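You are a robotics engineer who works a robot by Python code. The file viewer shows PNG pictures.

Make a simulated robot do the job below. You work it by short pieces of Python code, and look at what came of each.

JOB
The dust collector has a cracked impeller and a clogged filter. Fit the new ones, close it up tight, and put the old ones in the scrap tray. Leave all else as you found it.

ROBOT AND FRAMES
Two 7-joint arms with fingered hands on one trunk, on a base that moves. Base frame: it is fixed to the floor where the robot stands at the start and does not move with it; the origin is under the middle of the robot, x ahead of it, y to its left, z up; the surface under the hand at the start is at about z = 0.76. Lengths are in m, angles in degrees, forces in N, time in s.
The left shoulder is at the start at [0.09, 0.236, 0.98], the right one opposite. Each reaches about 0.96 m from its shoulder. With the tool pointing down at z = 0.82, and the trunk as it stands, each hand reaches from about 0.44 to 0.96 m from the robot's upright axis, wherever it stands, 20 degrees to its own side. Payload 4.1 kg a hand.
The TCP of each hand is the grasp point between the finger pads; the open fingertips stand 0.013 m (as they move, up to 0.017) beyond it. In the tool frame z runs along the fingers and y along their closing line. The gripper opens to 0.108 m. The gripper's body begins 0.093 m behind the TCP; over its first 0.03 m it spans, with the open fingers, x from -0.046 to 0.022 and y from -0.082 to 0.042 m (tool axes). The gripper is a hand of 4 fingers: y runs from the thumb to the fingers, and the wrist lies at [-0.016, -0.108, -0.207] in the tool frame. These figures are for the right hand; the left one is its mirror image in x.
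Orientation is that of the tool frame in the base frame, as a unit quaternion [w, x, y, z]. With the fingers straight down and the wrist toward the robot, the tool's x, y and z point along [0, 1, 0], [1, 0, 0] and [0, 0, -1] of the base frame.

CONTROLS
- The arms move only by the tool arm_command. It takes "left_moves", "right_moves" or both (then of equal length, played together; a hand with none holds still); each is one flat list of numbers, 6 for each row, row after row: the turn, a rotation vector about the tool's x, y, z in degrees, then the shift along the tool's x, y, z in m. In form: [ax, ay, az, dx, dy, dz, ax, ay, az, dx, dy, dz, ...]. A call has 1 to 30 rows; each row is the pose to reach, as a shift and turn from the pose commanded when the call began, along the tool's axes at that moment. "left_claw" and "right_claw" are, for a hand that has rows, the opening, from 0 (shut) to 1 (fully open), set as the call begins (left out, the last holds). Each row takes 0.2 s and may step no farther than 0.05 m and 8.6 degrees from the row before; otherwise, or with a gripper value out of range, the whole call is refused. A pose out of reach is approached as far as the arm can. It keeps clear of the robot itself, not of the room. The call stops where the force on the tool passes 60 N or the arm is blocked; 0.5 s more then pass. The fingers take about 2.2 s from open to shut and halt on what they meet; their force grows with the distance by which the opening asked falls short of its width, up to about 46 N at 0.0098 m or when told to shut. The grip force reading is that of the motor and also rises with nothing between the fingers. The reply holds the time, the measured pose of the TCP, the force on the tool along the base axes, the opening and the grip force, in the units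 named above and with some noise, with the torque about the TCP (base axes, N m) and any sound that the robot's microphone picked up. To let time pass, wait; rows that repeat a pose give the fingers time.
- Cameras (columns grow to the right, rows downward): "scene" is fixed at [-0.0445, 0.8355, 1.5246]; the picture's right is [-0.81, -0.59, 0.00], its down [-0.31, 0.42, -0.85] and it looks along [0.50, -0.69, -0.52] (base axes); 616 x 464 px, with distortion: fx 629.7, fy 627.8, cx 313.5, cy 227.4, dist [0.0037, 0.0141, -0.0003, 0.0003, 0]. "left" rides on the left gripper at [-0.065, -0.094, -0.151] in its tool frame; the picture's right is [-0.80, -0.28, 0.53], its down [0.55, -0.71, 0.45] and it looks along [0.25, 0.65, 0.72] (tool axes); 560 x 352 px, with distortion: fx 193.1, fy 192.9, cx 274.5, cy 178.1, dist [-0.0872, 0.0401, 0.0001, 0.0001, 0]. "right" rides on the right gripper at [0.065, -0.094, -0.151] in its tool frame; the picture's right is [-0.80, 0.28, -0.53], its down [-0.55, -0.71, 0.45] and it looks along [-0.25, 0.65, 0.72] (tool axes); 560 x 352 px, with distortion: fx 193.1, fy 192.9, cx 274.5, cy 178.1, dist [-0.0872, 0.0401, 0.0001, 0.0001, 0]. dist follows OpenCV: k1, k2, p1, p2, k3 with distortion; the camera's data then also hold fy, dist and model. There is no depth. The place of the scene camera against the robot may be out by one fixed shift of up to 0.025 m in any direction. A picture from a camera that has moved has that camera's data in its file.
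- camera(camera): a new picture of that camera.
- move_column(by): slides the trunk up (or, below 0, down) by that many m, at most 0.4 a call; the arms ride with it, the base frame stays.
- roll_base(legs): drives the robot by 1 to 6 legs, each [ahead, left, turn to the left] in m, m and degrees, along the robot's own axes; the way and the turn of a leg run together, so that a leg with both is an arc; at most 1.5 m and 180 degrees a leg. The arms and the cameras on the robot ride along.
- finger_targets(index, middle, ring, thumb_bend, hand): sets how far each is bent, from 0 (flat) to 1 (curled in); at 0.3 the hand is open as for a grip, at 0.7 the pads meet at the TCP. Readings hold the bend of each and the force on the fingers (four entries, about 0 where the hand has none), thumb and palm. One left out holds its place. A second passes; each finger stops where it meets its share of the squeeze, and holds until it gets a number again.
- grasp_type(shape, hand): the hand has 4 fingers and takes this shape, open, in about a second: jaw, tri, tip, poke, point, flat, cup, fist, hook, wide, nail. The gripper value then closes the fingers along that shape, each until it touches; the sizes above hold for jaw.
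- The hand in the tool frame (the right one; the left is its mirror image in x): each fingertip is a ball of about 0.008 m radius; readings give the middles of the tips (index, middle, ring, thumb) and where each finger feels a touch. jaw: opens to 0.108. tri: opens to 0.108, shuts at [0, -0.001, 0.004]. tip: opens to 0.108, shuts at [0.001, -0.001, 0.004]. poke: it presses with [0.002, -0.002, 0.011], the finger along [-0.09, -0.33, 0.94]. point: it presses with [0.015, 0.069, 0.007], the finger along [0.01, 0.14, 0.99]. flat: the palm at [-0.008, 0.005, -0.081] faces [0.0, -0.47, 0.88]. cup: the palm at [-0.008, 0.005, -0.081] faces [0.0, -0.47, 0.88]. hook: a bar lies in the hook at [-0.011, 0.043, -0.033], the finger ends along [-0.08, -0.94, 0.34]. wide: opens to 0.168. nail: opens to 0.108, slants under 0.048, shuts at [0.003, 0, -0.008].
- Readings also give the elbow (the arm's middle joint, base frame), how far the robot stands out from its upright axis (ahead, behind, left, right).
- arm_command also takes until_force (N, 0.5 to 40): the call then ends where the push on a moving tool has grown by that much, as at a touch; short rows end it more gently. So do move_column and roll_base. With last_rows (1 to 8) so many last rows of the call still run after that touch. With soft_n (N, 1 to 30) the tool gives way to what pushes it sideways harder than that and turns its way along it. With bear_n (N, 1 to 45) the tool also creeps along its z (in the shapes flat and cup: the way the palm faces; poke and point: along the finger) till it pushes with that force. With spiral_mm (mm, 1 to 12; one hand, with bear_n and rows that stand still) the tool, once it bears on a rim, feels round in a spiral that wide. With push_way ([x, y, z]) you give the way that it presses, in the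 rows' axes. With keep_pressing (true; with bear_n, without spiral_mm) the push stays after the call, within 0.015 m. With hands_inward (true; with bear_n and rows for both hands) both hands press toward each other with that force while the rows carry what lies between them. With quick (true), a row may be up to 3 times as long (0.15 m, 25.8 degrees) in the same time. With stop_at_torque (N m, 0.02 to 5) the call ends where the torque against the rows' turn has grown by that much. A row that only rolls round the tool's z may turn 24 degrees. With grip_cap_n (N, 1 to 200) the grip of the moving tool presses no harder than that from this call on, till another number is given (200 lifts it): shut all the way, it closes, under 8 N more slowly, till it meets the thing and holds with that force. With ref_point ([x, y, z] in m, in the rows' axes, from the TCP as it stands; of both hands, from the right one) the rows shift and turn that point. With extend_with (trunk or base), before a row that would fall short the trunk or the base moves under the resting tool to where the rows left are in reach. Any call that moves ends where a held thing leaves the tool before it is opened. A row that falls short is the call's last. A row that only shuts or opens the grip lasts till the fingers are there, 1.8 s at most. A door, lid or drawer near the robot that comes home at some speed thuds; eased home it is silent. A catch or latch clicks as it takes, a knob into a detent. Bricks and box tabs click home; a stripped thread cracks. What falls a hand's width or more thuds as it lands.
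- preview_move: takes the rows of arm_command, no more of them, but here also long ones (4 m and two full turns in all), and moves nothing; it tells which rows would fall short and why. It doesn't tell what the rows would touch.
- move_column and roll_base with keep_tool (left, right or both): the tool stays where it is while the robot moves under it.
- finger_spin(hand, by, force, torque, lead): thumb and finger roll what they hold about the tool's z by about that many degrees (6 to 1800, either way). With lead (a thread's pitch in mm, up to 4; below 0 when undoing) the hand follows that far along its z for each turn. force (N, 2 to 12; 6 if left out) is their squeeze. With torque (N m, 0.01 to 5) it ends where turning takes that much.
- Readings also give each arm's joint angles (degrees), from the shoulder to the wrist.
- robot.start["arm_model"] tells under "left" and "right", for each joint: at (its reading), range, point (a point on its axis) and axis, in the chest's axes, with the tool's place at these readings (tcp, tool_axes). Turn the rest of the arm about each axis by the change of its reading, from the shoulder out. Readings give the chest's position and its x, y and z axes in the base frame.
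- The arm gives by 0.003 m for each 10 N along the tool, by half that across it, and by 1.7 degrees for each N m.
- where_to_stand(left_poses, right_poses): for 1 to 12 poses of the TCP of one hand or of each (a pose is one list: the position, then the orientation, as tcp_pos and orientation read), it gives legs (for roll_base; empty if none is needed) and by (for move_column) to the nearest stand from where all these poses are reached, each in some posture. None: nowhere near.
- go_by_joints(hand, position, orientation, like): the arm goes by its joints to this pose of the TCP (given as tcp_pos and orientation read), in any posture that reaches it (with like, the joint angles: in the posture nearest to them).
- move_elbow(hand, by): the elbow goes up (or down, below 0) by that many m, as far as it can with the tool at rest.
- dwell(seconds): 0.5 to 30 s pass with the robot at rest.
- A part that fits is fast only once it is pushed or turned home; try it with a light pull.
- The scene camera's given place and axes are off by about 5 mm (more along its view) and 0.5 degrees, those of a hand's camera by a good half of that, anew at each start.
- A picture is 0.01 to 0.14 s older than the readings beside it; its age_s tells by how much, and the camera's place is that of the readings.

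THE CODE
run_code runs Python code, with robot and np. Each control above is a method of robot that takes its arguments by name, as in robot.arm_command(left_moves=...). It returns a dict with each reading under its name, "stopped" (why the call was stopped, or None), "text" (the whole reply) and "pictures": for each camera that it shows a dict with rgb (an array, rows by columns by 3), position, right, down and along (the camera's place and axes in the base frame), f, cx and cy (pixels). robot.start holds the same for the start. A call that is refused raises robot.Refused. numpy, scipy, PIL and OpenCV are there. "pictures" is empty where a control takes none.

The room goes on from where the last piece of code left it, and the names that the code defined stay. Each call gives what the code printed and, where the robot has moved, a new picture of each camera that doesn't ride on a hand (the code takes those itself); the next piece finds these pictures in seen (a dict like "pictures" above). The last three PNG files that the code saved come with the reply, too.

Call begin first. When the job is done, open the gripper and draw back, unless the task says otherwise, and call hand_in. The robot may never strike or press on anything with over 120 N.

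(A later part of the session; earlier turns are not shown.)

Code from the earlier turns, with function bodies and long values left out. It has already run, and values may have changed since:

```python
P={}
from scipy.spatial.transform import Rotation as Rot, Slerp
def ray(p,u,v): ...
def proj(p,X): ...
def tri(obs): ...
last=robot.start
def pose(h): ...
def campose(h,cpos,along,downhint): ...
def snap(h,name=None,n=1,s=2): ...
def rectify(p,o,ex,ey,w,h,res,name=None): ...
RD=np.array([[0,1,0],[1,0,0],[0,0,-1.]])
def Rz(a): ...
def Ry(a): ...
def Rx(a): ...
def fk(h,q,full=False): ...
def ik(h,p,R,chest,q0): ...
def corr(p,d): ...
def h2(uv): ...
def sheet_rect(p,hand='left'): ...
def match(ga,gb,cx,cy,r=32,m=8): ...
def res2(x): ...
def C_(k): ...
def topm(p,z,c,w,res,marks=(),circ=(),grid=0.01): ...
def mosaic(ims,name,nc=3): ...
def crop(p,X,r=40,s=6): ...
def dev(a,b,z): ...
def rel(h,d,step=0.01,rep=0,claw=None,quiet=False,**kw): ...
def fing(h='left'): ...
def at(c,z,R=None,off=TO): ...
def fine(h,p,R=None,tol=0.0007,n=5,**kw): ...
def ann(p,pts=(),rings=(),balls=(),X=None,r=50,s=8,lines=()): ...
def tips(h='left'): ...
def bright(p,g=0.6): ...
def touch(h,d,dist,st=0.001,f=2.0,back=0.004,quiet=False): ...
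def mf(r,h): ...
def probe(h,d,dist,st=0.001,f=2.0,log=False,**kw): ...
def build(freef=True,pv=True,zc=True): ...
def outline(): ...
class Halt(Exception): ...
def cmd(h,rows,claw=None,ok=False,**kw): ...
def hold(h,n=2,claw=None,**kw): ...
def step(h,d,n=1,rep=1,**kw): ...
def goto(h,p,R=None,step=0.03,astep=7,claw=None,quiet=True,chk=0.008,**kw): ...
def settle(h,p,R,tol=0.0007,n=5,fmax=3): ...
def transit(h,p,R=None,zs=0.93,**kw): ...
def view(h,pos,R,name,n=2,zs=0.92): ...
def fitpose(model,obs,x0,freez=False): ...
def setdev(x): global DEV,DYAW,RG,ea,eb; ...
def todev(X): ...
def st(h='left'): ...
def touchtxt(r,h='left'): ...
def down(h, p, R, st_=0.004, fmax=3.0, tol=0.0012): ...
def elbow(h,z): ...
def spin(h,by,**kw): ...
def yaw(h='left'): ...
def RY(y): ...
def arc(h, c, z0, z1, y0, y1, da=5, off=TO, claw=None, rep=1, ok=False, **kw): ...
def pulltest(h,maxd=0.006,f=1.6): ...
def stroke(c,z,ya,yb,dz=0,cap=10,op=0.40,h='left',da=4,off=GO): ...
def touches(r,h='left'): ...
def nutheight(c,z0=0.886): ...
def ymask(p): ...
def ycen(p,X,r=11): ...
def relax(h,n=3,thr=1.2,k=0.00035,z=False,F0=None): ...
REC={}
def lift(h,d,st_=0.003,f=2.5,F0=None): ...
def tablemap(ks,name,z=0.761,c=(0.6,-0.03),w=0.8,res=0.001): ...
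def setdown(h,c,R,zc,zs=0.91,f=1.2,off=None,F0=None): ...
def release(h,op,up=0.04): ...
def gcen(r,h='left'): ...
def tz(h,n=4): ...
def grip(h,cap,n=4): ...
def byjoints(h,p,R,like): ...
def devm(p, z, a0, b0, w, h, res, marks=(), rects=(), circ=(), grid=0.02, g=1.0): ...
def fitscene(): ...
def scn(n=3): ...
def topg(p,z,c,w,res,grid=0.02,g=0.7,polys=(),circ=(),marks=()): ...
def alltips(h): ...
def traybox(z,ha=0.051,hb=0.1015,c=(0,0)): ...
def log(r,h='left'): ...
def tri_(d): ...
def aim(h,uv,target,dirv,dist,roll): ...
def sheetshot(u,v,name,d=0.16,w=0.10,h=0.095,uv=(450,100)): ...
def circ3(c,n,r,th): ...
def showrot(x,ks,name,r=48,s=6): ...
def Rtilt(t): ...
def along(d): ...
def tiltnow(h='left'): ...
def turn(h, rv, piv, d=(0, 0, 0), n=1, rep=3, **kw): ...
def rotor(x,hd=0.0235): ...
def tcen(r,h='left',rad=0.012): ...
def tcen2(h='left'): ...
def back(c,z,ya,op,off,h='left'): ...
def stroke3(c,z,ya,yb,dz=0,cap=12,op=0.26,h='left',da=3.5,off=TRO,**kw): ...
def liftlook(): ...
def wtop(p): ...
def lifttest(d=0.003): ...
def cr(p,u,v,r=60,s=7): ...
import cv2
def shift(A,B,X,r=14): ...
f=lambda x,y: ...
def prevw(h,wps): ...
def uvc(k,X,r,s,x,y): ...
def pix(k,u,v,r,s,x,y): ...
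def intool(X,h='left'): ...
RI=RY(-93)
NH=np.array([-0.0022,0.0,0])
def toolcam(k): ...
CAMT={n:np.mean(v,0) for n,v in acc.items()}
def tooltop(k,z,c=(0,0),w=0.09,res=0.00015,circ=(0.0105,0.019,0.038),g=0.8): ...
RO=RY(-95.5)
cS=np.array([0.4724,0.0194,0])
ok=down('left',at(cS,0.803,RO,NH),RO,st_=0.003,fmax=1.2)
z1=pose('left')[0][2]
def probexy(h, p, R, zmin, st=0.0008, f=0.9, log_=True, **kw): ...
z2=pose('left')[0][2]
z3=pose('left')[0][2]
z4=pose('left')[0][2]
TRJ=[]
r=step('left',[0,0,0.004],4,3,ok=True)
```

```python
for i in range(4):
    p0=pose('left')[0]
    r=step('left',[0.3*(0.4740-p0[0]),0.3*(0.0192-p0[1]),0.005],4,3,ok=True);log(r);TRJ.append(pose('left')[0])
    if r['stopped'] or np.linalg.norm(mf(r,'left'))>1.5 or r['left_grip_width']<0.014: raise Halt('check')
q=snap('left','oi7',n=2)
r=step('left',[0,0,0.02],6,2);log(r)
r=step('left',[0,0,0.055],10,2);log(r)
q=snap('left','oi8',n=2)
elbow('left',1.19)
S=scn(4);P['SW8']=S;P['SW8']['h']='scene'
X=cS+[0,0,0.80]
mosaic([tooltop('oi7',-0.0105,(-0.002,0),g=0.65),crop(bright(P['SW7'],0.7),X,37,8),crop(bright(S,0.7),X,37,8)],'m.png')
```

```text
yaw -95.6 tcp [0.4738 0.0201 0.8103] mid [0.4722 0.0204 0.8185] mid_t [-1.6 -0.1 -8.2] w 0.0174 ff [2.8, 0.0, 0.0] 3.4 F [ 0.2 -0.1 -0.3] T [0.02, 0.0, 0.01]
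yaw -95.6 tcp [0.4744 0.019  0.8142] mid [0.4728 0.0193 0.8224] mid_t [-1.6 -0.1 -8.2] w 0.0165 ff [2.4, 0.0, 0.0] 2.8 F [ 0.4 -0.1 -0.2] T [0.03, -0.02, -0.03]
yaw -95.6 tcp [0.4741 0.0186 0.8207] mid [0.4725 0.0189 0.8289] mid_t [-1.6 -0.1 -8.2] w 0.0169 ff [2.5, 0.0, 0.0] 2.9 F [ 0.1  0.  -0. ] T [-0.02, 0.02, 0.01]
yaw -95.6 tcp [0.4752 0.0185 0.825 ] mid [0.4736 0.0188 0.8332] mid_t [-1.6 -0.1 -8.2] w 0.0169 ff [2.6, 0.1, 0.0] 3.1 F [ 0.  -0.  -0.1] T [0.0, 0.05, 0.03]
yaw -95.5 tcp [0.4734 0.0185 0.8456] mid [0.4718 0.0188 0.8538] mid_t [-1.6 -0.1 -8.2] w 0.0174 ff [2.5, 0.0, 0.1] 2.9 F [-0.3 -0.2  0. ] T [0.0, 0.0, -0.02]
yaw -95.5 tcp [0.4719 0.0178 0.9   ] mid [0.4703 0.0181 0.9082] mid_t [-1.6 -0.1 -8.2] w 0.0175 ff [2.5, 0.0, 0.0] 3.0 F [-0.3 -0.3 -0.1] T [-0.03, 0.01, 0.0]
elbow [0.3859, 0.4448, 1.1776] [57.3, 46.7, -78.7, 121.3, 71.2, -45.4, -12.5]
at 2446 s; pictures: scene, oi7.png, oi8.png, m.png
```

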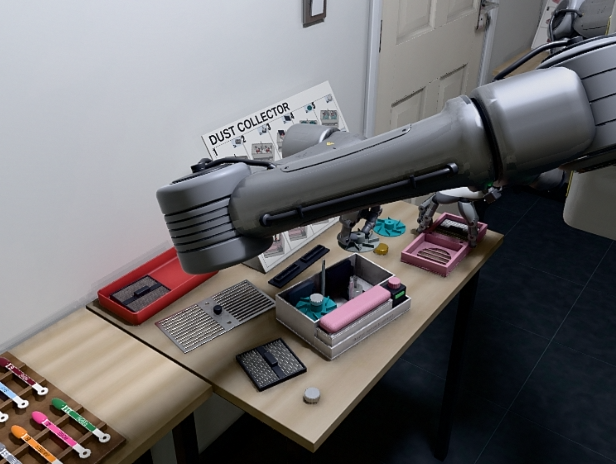

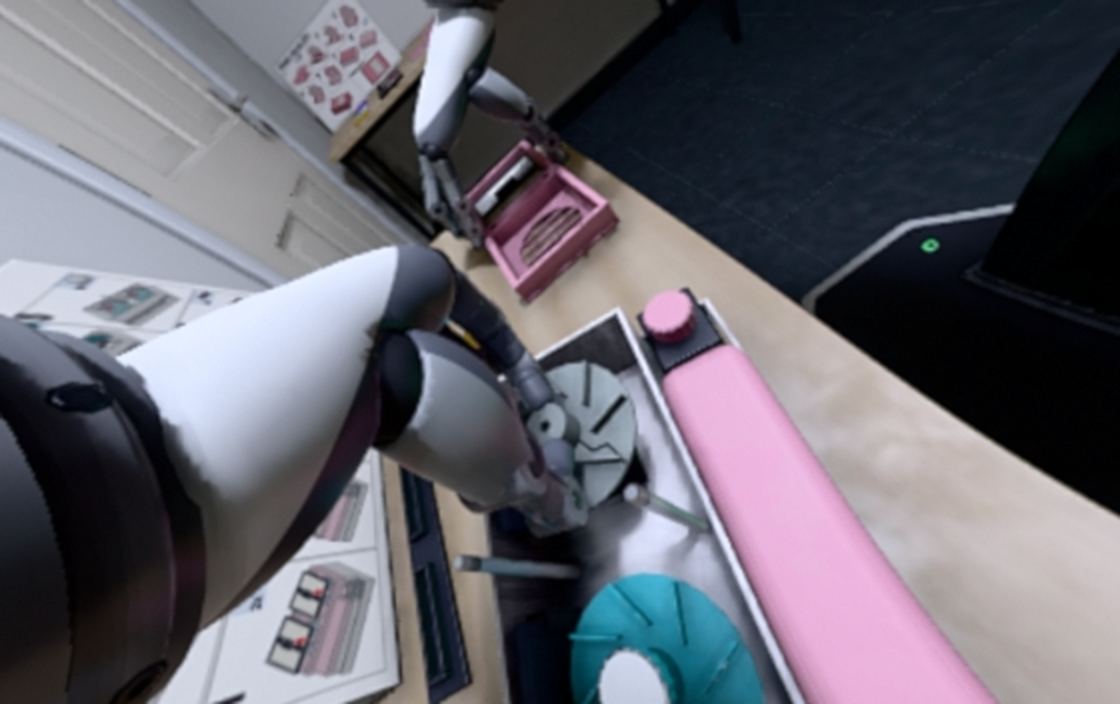

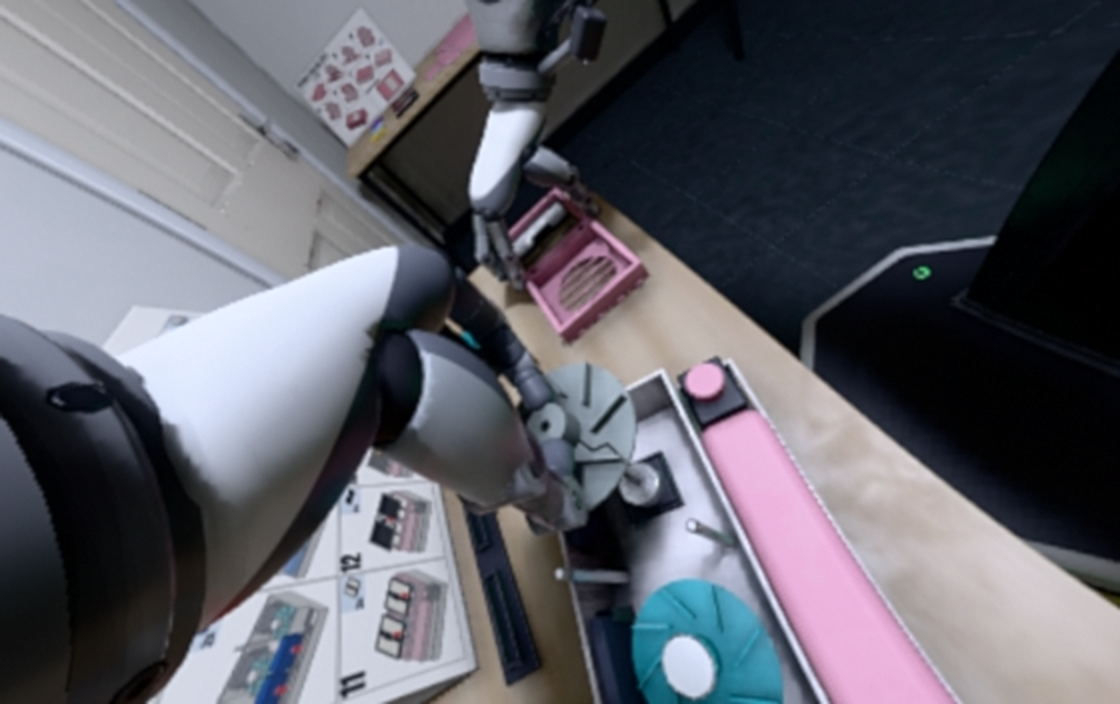

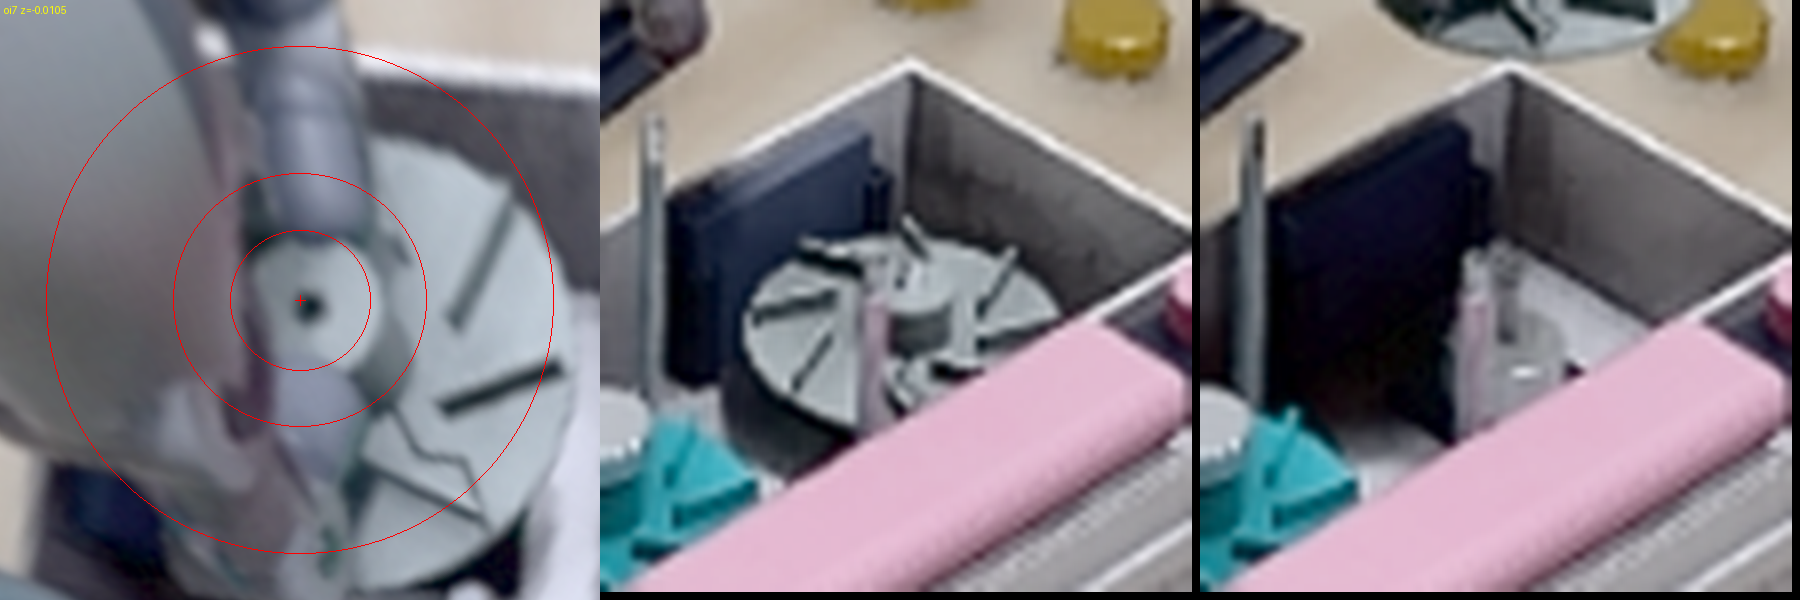

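```python
RS=RY(-10)
r=prevw('left',[([0.55,0.17,0.90],RY(-60)),([0.68,0.19,0.89],RY(-20)),([0.795,0.167,0.86],RS),([0.795,0.167,0.77],RS)])
goto('left',[0.55,0.17,0.90],RY(-60),step=0.018,astep=4);log(last)
elbow('left',1.12)
goto('left',[0.68,0.19,0.89],RY(-20),step=0.018,astep=4);log(last)
goto('left',[0.793,0.168,0.85],RS,step=0.015,astep=4);log(last)
q=snap('left','sc0',n=2)
S=scn(3)
cT=[0.795,0.19]
mosaic([topm(C_('sc0'),0.764,cT,0.30,0.0004,circ=[([0.793,0.166],0.038)]),topm(S,0.764,cT,0.30,0.0004,circ=[([0.793,0.166],0.038)])],'m.png')
```

```text
every row is in reach
left fingertips at the last pose, as now bent (base frame): [[0.813, 0.164, 0.778], [0.796, 0.178, 0.829], [0.796, 0.196, 0.837], [0.78, 0.17, 0.78]]
yaw -59.9 tcp [0.5508 0.1718 0.9025] mid [0.5494 0.171  0.9107] mid_t [-1.6 -0.1 -8.2] w 0.0175 ff [2.4, 0.1, 0.1] 2.9 F [-0.3 -0.3 -0.1] T [-0.03, 0.0, -0.02]
elbow [0.2757, 0.5231, 1.1271] [34.5, 56.4, -53.0, 120.3, 57.6, -52.9, 4.0]
yaw -20.0 tcp [0.6811 0.1891 0.8876] mid [0.68   0.1881 0.896 ] mid_t [-1.4 -0.7 -8.4] w 0.0169 ff [2.5, 0.0, 0.0] 3.3 F [-0.3 -0.3 -0.1] T [-0.04, -0.04, 0.0]
yaw -10.2 tcp [0.7929 0.1685 0.8526] mid [0.7928 0.167  0.8607] mid_t [-1.4  0.2 -8.1] w 0.0163 ff [2.7, 0.0, 0.0] 4.2 F [-0.3 -0.3 -0.1] T [-0.03, 0.0, 0.01]
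at 2455 s; pictures: scene, sc0.png, m.png
```

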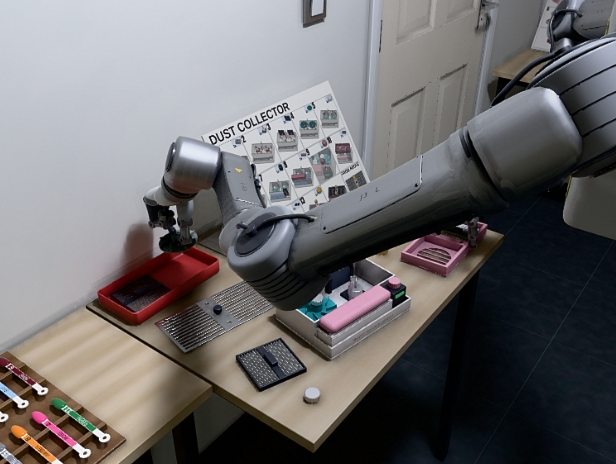

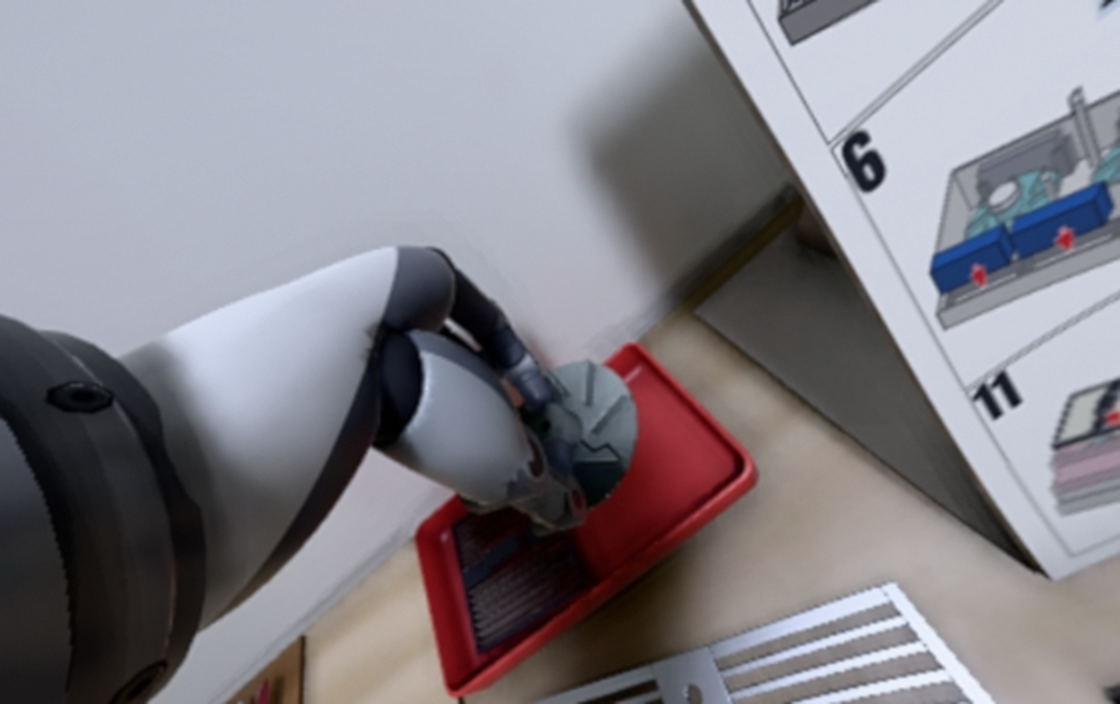

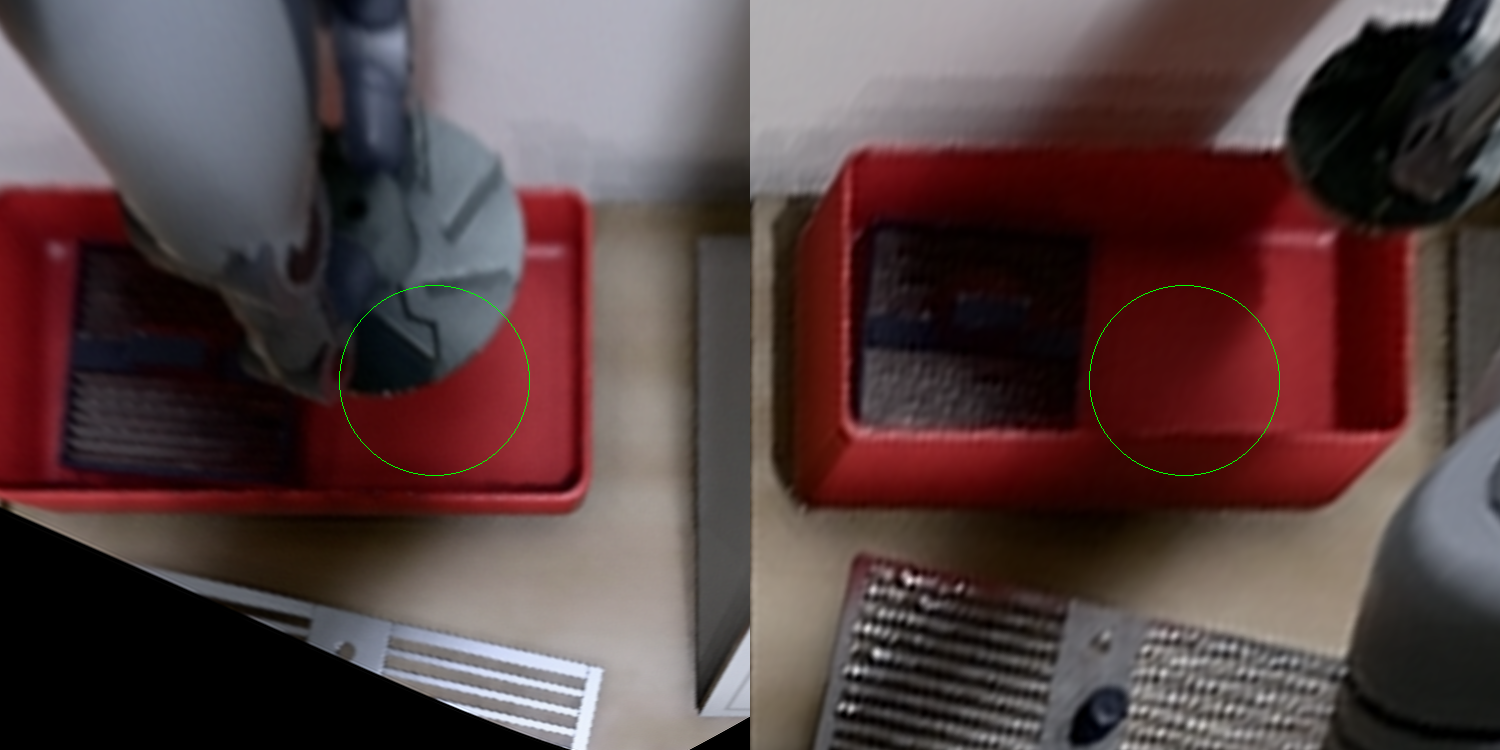

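```python
goto('left',[0.796,0.1645,0.80],RS,step=0.012)
down('left',[0.796,0.1645,0.776],RS,st_=0.005,fmax=1.5)
probe('left',[0,0,-1],0.012,st=0.001,f=0.8)
step('left',[0,0,0.0007],1,1,ok=True)
hold('left',3,0.24,ok=True,grip_cap_n=20)
p0=pose('left')[0]
for i in range(3):
    r=goto('left',p0+[0,0,0.03],step=0.005,ok=True)
    if not r['stopped']: break
goto('left',[0.78,0.18,0.87],RS)
q=snap('left','sc1',n=2)
goto('left',[0.66,0.19,0.90],RY(-25))
goto('left',[0.55,0.12,0.91],RY(-65))
elbow('left',1.17)
view('left',[0.535,0.065,0.885],Rz(-75)@Ry(-3)@RD,'m1',n=4,zs=0.9)
view('left',[0.555,0.03,0.875],Rz(-40)@Ry(12)@RD,'m2',n=4,zs=0.885)
view('left',[0.545,0.035,0.92],Rz(-100)@Ry(10)@RD,'m3',n=4,zs=0.92)
S=scn(4);P['SW9']=S;P['SW9']['h']='scene'
X=cS+[0,0,0.79]
mosaic([crop(bright(C_(k),0.8),X,30,10) for k in ['m1','m2','m3']]+[crop(bright(S,0.8),X,20,15),crop(bright(C_('sc1'),0.8),[0.796,0.2,0.765],100,3),crop(bright(S,0.8),[0.796,0.2,0.765],75,4)],'m.png')
```

```text
probe [0.7966 0.1638 0.7702] F [-0.  -0.1  2.6] T [0.0, 0.01, 0.03] ff [4.4, 0.0, 0.0, 0.0, 6.5, 0.1] None
elbow [0.3261, 0.5047, 1.1676] [47.3, 56.2, -67.6, 119.9, 58.4, -46.5, 8.9]
at 2490 s; pictures: scene, m2.png, m3.png, m.png
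```

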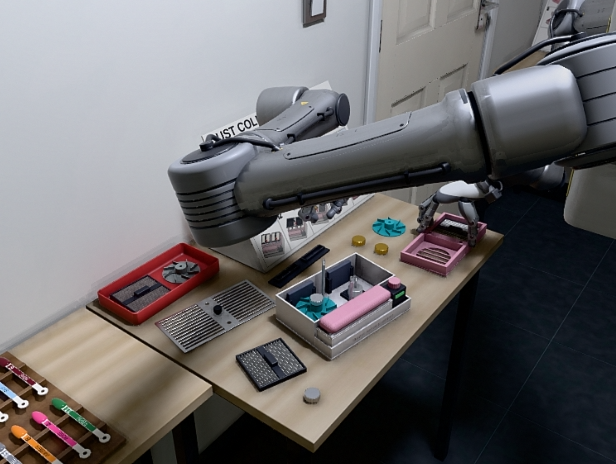

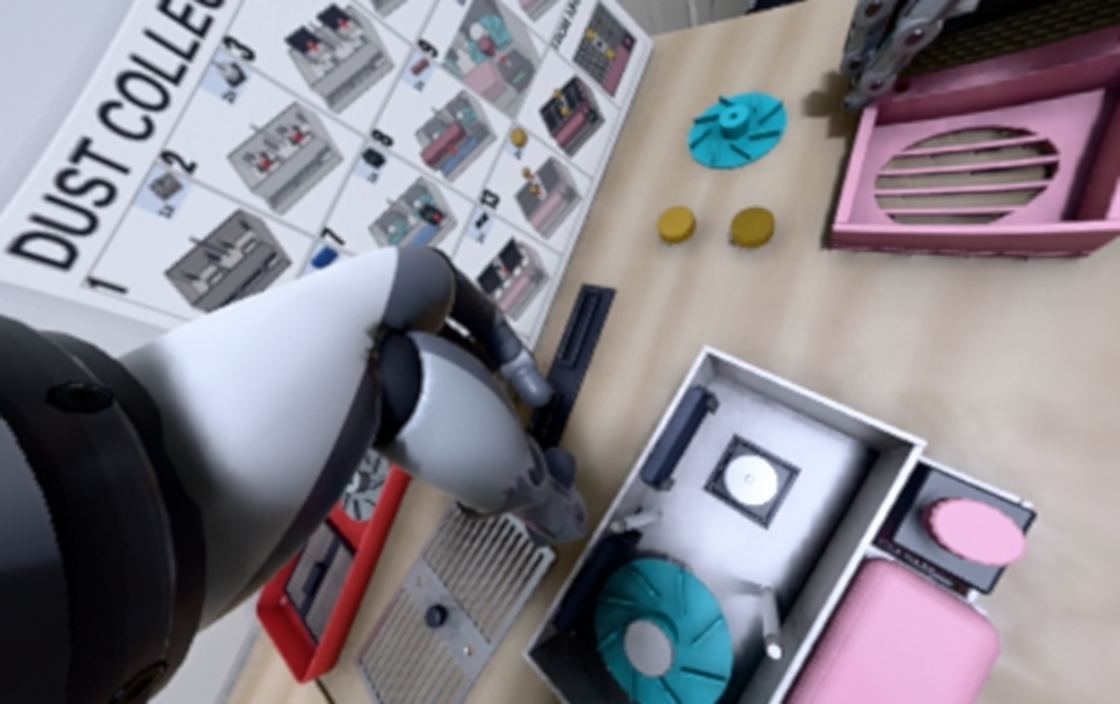

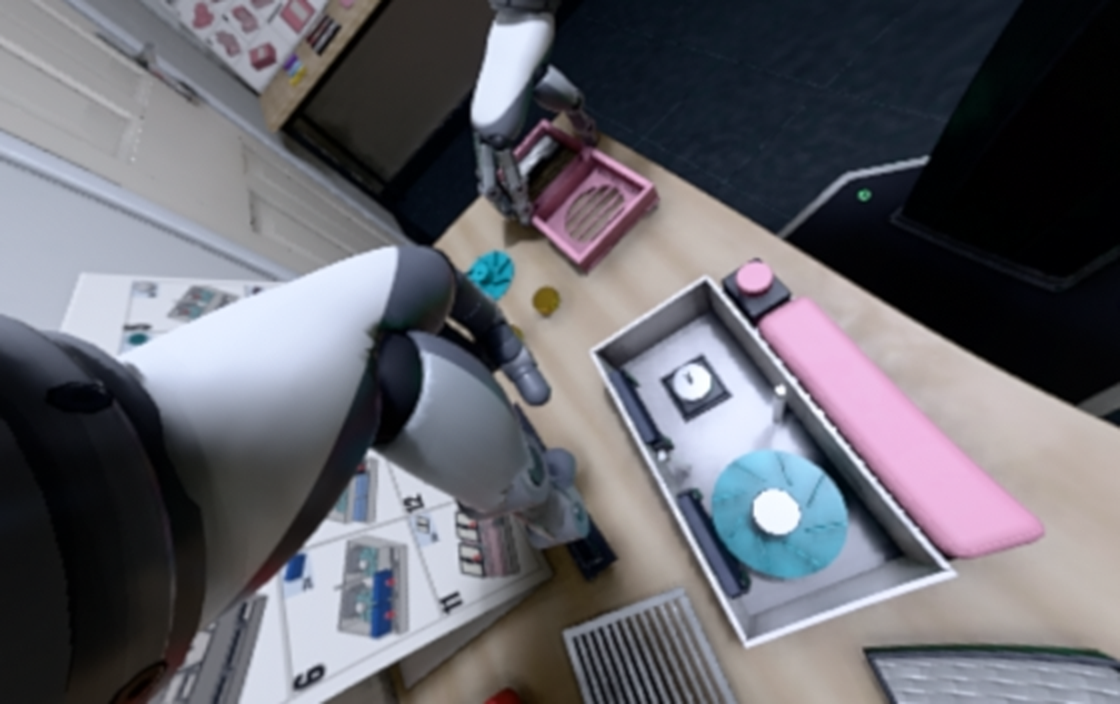

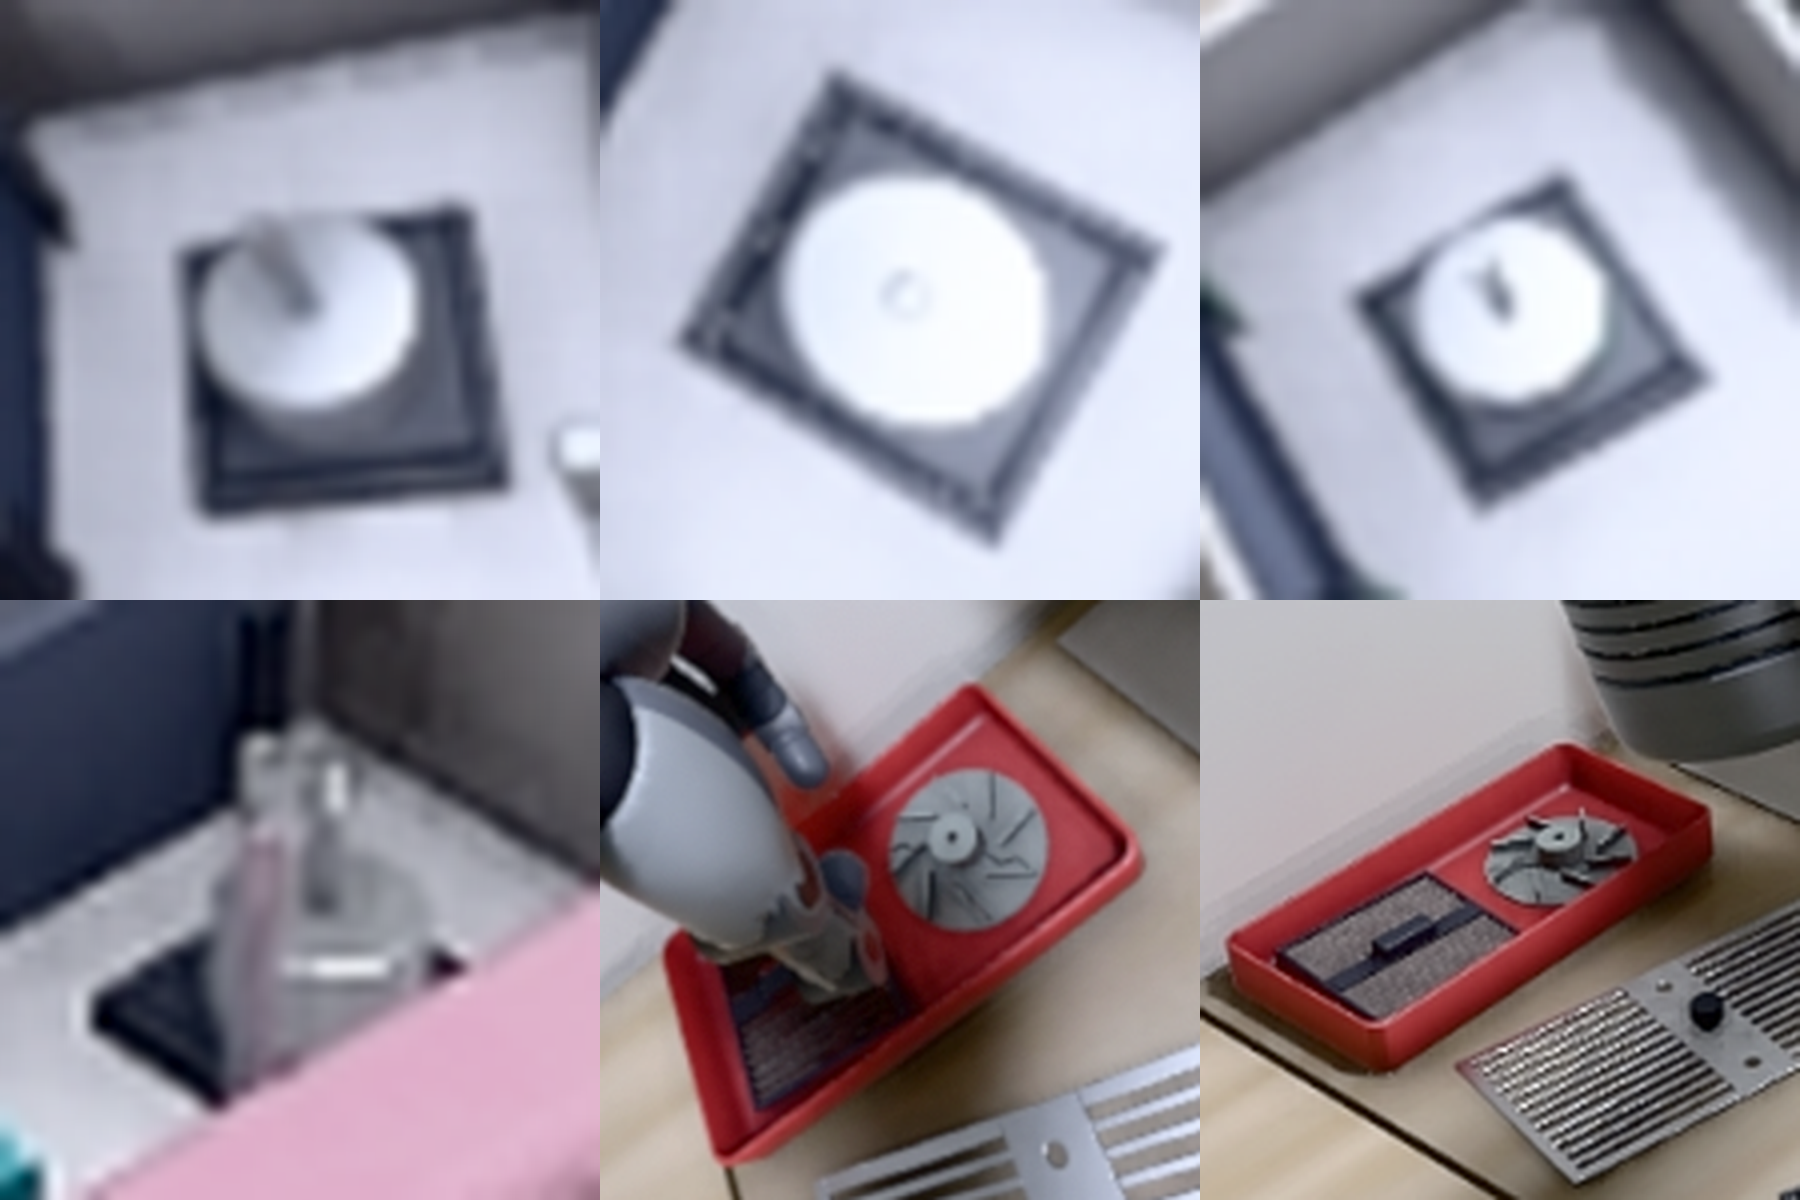

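```python
X=cS+[0,0,0.79]
print('shaft',tri([uvc('m1',X,30,10,265,232),uvc('m2',X,30,10,305,295),uvc('m3',X,30,10,285,265),uvc('SW9',X,20,15,318,138)]))
print('base',tri([uvc('m1',X,30,10,308,312),uvc('m2',X,30,10,316,300),uvc('m3',X,30,10,308,310)]))
RO=RY(-95.5)
transit('left',at(cS,0.89,RO,NH),RO,zs=0.91)
elbow('left',1.18)
hold('left',2,0.42)
fine('left',at(cS,0.8205,RO,NH),RO)
q=snap('left','sr0',n=5);q['tool']=pose('left');q['h']='left'
z=pose('left')[0][2]
mosaic([tooltop('sr0',z-0.812,(-0.002,0),w=0.045,res=0.000075,circ=(0.0025,0.013),g=0.7),tooltop('sr0',z-0.790,(-0.002,0),w=0.045,res=0.000075,circ=(0.0025,0.013),g=0.7),tooltop('sr0',z-0.820,(-0.03,-0.03),w=0.24,res=0.0004,circ=(),g=0.7)],'m.png')
```

```text
shaft (array([0.4723, 0.0196, 0.8155]), [0.0012190567377543791, 0.001395120599040353, 0.0008239804143125736, 0.0010480283691431198])
base (array([0.4723, 0.0184, 0.7877]), [0.00054331223956372, 0.00035013480336949044, 0.0003522677529528122])
elbow [0.3859, 0.443, 1.175] [57.3, 46.3, -80.0, 119.9, 70.9, -44.0, -12.9]
left at [0.4748 0.0192 0.8207] err mm [0.2 0.  0.2] F [-0.3, -0.2, 0.4] elbow [0.3731, 0.4256, 1.1327]
at 2500 s; pictures: scene, sr0.png, m.png
```

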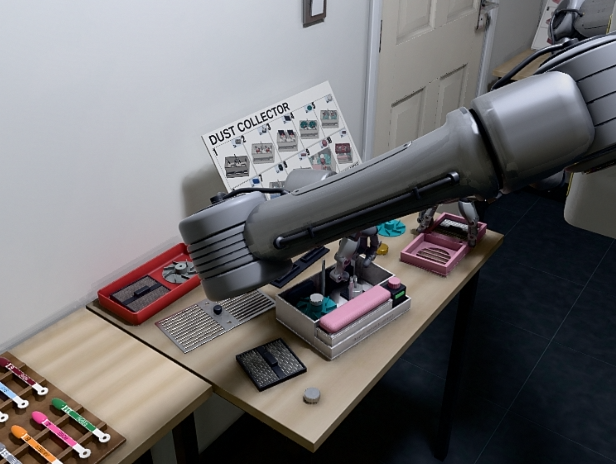

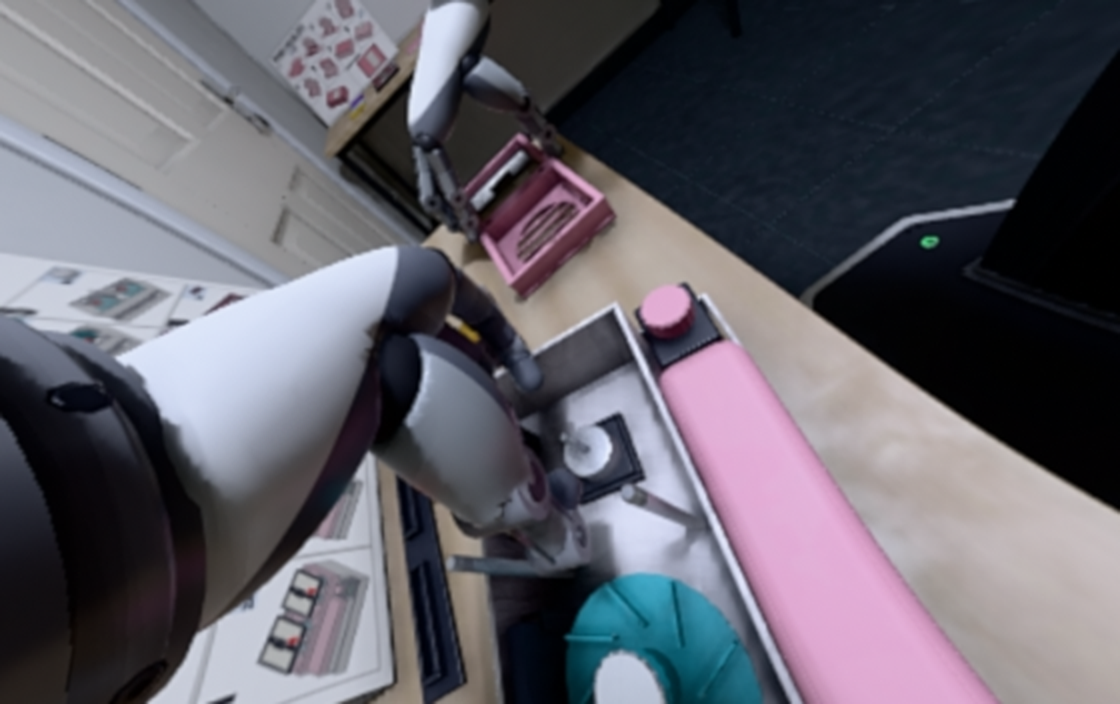

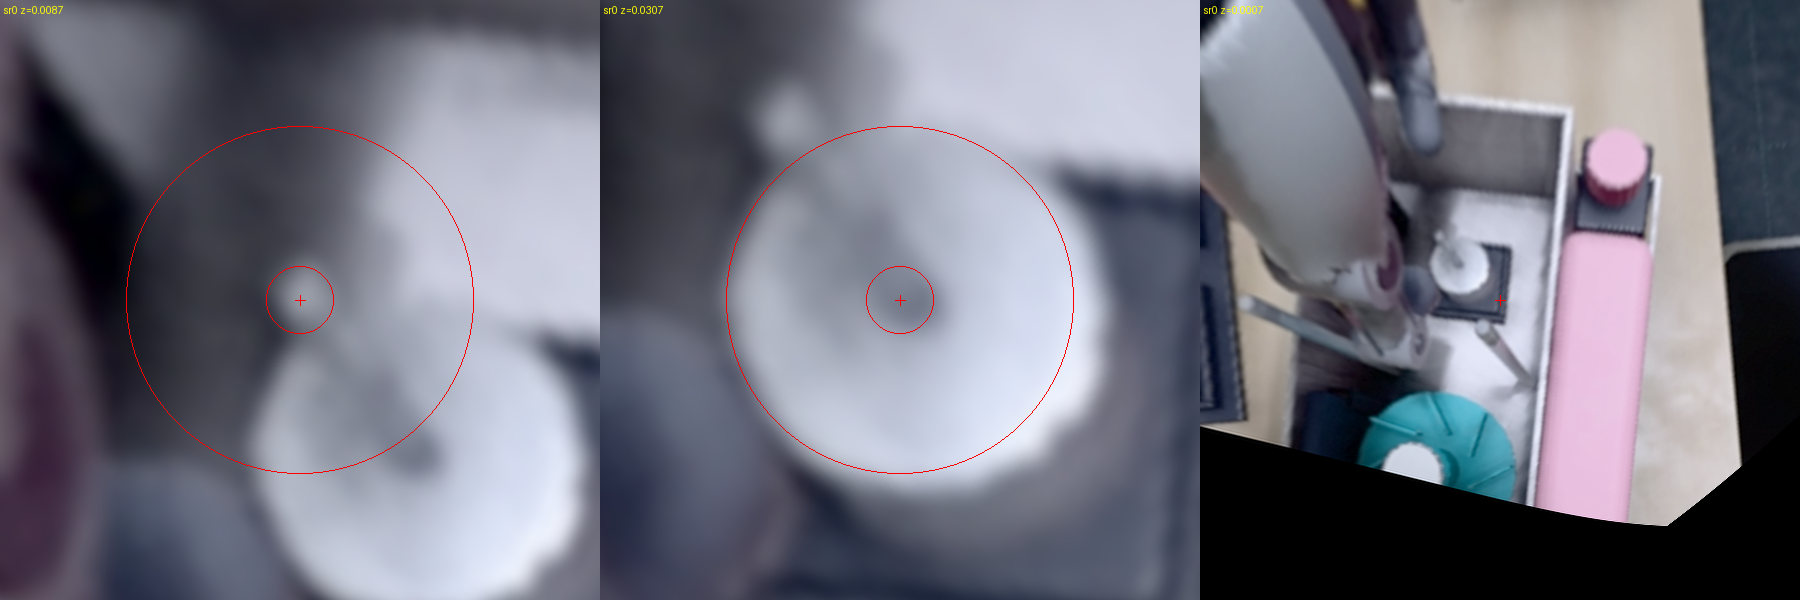

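```python
from scipy.optimize import least_squares
def gray(q): 
    g=np.sqrt(q['rgb'].astype(np.float32).mean(2));return g
def rgbf(q): return np.sqrt(q['rgb'].astype(np.float32))
class Ref:
    def __init__(s,k,pts):
        s.k=k;s.q=toolcam(k);s.p,s.R=P[k]['tool'];s.pts=[]
        for u2,v2,z,r in pts:
            u,v=(u2-0.5)/2,(v2-0.5)/2
            o,d=ray(s.q,u,v);ob=s.p+s.R@o;db=s.R@d;X=ob+db*(z-ob[2])/db[2]
            s.pts.append((X,r))
    def cam(s,q,p,R):
        c=dict(q);c['position']=p+R@CAMT['position']
        for n in ('right','down','along'): c[n]=R@CAMT[n]
        return c
    def fit(s,q,p,R,it=3,verbose=False,res=0.00025,sr=0.004):
        # returns the pose of the tool in the frame of the reference picture's readings
        cr_=s.cam(P[s.k],s.p,s.R);pp,RR=np.array(p),np.array(R)
        for i in range(it):
            cq=s.cam(q,pp,RR);obs=[]
            for X,r in s.pts:
                a=np.sqrt(rectify(cr_,X+[r,r,0],[0,-1,0],[-1,0,0],2*r,2*r,res).astype(np.float32))
                r2=r+sr;b=np.sqrt(rectify(cq,X+[r2,r2,0],[0,-1,0],[-1,0,0],2*r2,2*r2,res).astype(np.float32))
                m=cv2.matchTemplate(b,a,cv2.TM_CCOEFF_NORMED);_,mx,_,(lx,ly)=cv2.minMaxLoc(m)
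                if not(0<lx<m.shape[1]-1 and 0<ly<m.shape[0]-1) or mx<0.8: obs.append(None);continue
                fx=0.5*(m[ly,lx-1]-m[ly,lx+1])/(m[ly,lx-1]-2*m[ly,lx]+m[ly,lx+1]);fy=0.5*(m[ly-1,lx]-m[ly+1,lx])/(m[ly-1,lx]-2*m[ly,lx]+m[ly+1,lx])
                Xq=X+[sr-(ly+fy)*res,sr-(lx+fx)*res,0];obs.append((X,proj(cq,Xq)[0],mx))
            o2=[o for o in obs if o is not None]
            def f(x):
                c=s.cam(q,np.array(p)+x[:3],Rot.from_rotvec(x[3:]).as_matrix()@R)
                return np.concatenate([(proj(c,X)[0]-uv)/0.15 for X,uv,m in o2]+[x[:3]/0.003,x[3:]/np.radians(0.25)])
            so=least_squares(f,np.zeros(6),x_scale=1e-3,loss='soft_l1');pp=np.array(p)+so.x[:3];RR=Rot.from_rotvec(so.x[3:]).as_matrix()@R
        e=so.fun[:2*len(o2)].reshape(-1,2)*0.15
        if verbose: print('  n',len(o2),'of',len(obs),'res px',np.linalg.norm(e,axis=1).round(2),'ncc',[None if o is None else round(o[2],2) for o in obs],'dp',(so.x[:3]*1000).round(1),'dr',np.degrees(so.x[3:]).round(2))
        return pp,RR
PTS=[(615,308,0.820,0.008),(667,312,0.838,0.014),(733,346,0.824,0.008),(668,376,0.824,0.008),(645,600,0.795,0.012),(682,625,0.795,0.012),(630,672,0.8155,0.012),(458,565,0.855,0.005),(705,298,0.80,0.007),(432,692,0.766,0.012),(695,522,0.765,0.012)]
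RF0=Ref('sr0',PTS)
SH=P['sr0']['tool'][0]+P['sr0']['tool'][1]@np.array([-0.0026,-0.0002,0.0077]);print('shaft top',SH)
for k,p in [('oi7',TRJ[5]),('oi6',TRJ[1]),('oi5',TRJ[0]),('oi4',REC['oldimp_seated']['pose'][0])]:
    pp,RR=RF0.fit(P[k],p,RY(-95.6),verbose=True)
    print(k,'tcp',pp.round(4),'old hole',(pp+RR@np.array([-0.00305,-0.00075,-0.0105])).round(4))
```

```text
shaft top [0.4722 0.0197 0.813 ]
  n 11 of 11 res px [0.19 0.1  0.09 0.09 0.12 0.15 1.31 0.19 0.19 0.06 0.06] ncc [1.0, 1.0, 0.99, 0.99, 0.98, 0.98, 0.99, 0.98, 0.99, 0.99, 0.98] dp [-0.5  0.8 -0. ] dr [-0.13  0.08 -0.11]
oi7 tcp [0.4747 0.0193 0.825 ] old hole [0.4717 0.0204 0.8355]
  n 10 of 11 res px [0.38 0.6  0.8  0.56 1.3  1.63 2.94 0.18 1.85 0.81] ncc [0.99, 0.97, 0.98, 0.99, 0.98, 0.98, 0.94, None, 0.97, 0.92, 0.94] dp [-0.3  0.6  0.9] dr [0.05 0.37 0.19]
oi6 tcp [0.4742 0.0206 0.8059] old hole [0.4713 0.0217 0.8165]
  n 9 of 11 res px [0.19 1.46 0.24 0.17 0.58 0.65 7.19 0.19 1.57] ncc [0.99, 0.96, 0.97, 0.98, 0.97, 0.98, 0.88, None, 0.97, None, 0.89] dp [0.8 0.4 0.7] dr [-0.65  0.36 -0.04]
oi5 tcp [0.4738 0.0195 0.8012] old hole [0.4709 0.0206 0.8117]
  n 8 of 11 res px [0.03 1.39 0.63 0.4  0.1  0.12 0.84 1.87] ncc [0.99, 0.95, 0.97, 0.98, 0.97, 0.97, None, None, 0.96, None, 0.88] dp [0.2 0.  0.7] dr [-0.25  0.8  -0.31]
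oi4 tcp [0.4737 0.019  0.7962] old hole [0.4709 0.0201 0.8067]
at 2500 s; pictures: none, as the robot has not moved
```

```python
goto('left',at(cS,0.905,RO,NH),RO,step=0.015,claw=0.235)
goto('left',[0.53,-0.09,0.91],RI)
pN,RN=REC['newimp_put'];cI=pN+RN@np.array([-0.0021,-0.0008,0]);print(cI)
goto('left',at(cI,0.88,RI,NH),RI)
goto('left',at(cI,0.80,RI,NH),RI,step=0.015)
fine('left',at(cI,0.785,RI,NH),RI)
def holefind(k,z,c=(-0.002,0),w=0.012,res=0.0001):
    q=toolcam(k);a=rectify(q,[c[0]+w/2,c[1]+w/2,z],[-1,0,0],[0,-1,0],w,w,res).astype(float)[:,:,1]
    b=cv2.GaussianBlur(a,(0,0),8);iy,ix=np.unravel_index(b[20:-20,20:-20].argmin(),b[20:-20,20:-20].shape);iy+=20;ix+=20
    yy,xx=np.mgrid[:a.shape[0],:a.shape[1]];rr=np.hypot(xx-ix,yy-iy)*res
    bg=np.median(a[(rr>0.0042)&(rr<0.0055)]);wt=np.clip(bg-a-0.2*(bg-b.min()),0,None)*(rr<0.004)
    return np.array([c[0]+w/2-(wt*xx).sum()/wt.sum()*res,c[1]+w/2-(wt*yy).sum()/wt.sum()*res,z])
q=snap('left','ni18',n=3);z=pose('left')[0][2]
Ht=holefind('ni18',z-0.777);print(Ht*1000,holefind('ni14',-0.0104)*1000,holefind('oi7',-0.0105)*1000)
p,R=pose('left');cI=p+R@Ht;print(cI)
mosaic([tooltop('ni14',0.0004,(-0.002,0)),tooltop('ni18',z-0.7662,(-0.002,0)),tooltop('ni18',z-0.777,(-0.002,0))],'m.png')
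```

```text
[ 0.5518 -0.2482  0.7679]
left at [ 0.5537 -0.2483  0.7851] err mm [-0.3  0.   0.1] F [-0.6, 0.2, 0.3] elbow [0.4068, 0.1385, 1.1121]
[-0.485  -1.7312  8.1   ] [ -2.3109  -0.8272 -10.4   ] [ -3.0772  -0.9954 -10.5   ]
[ 0.5533 -0.2466  0.777 ]
at 2509 s; pictures: scene, ni18.png, m.png
```

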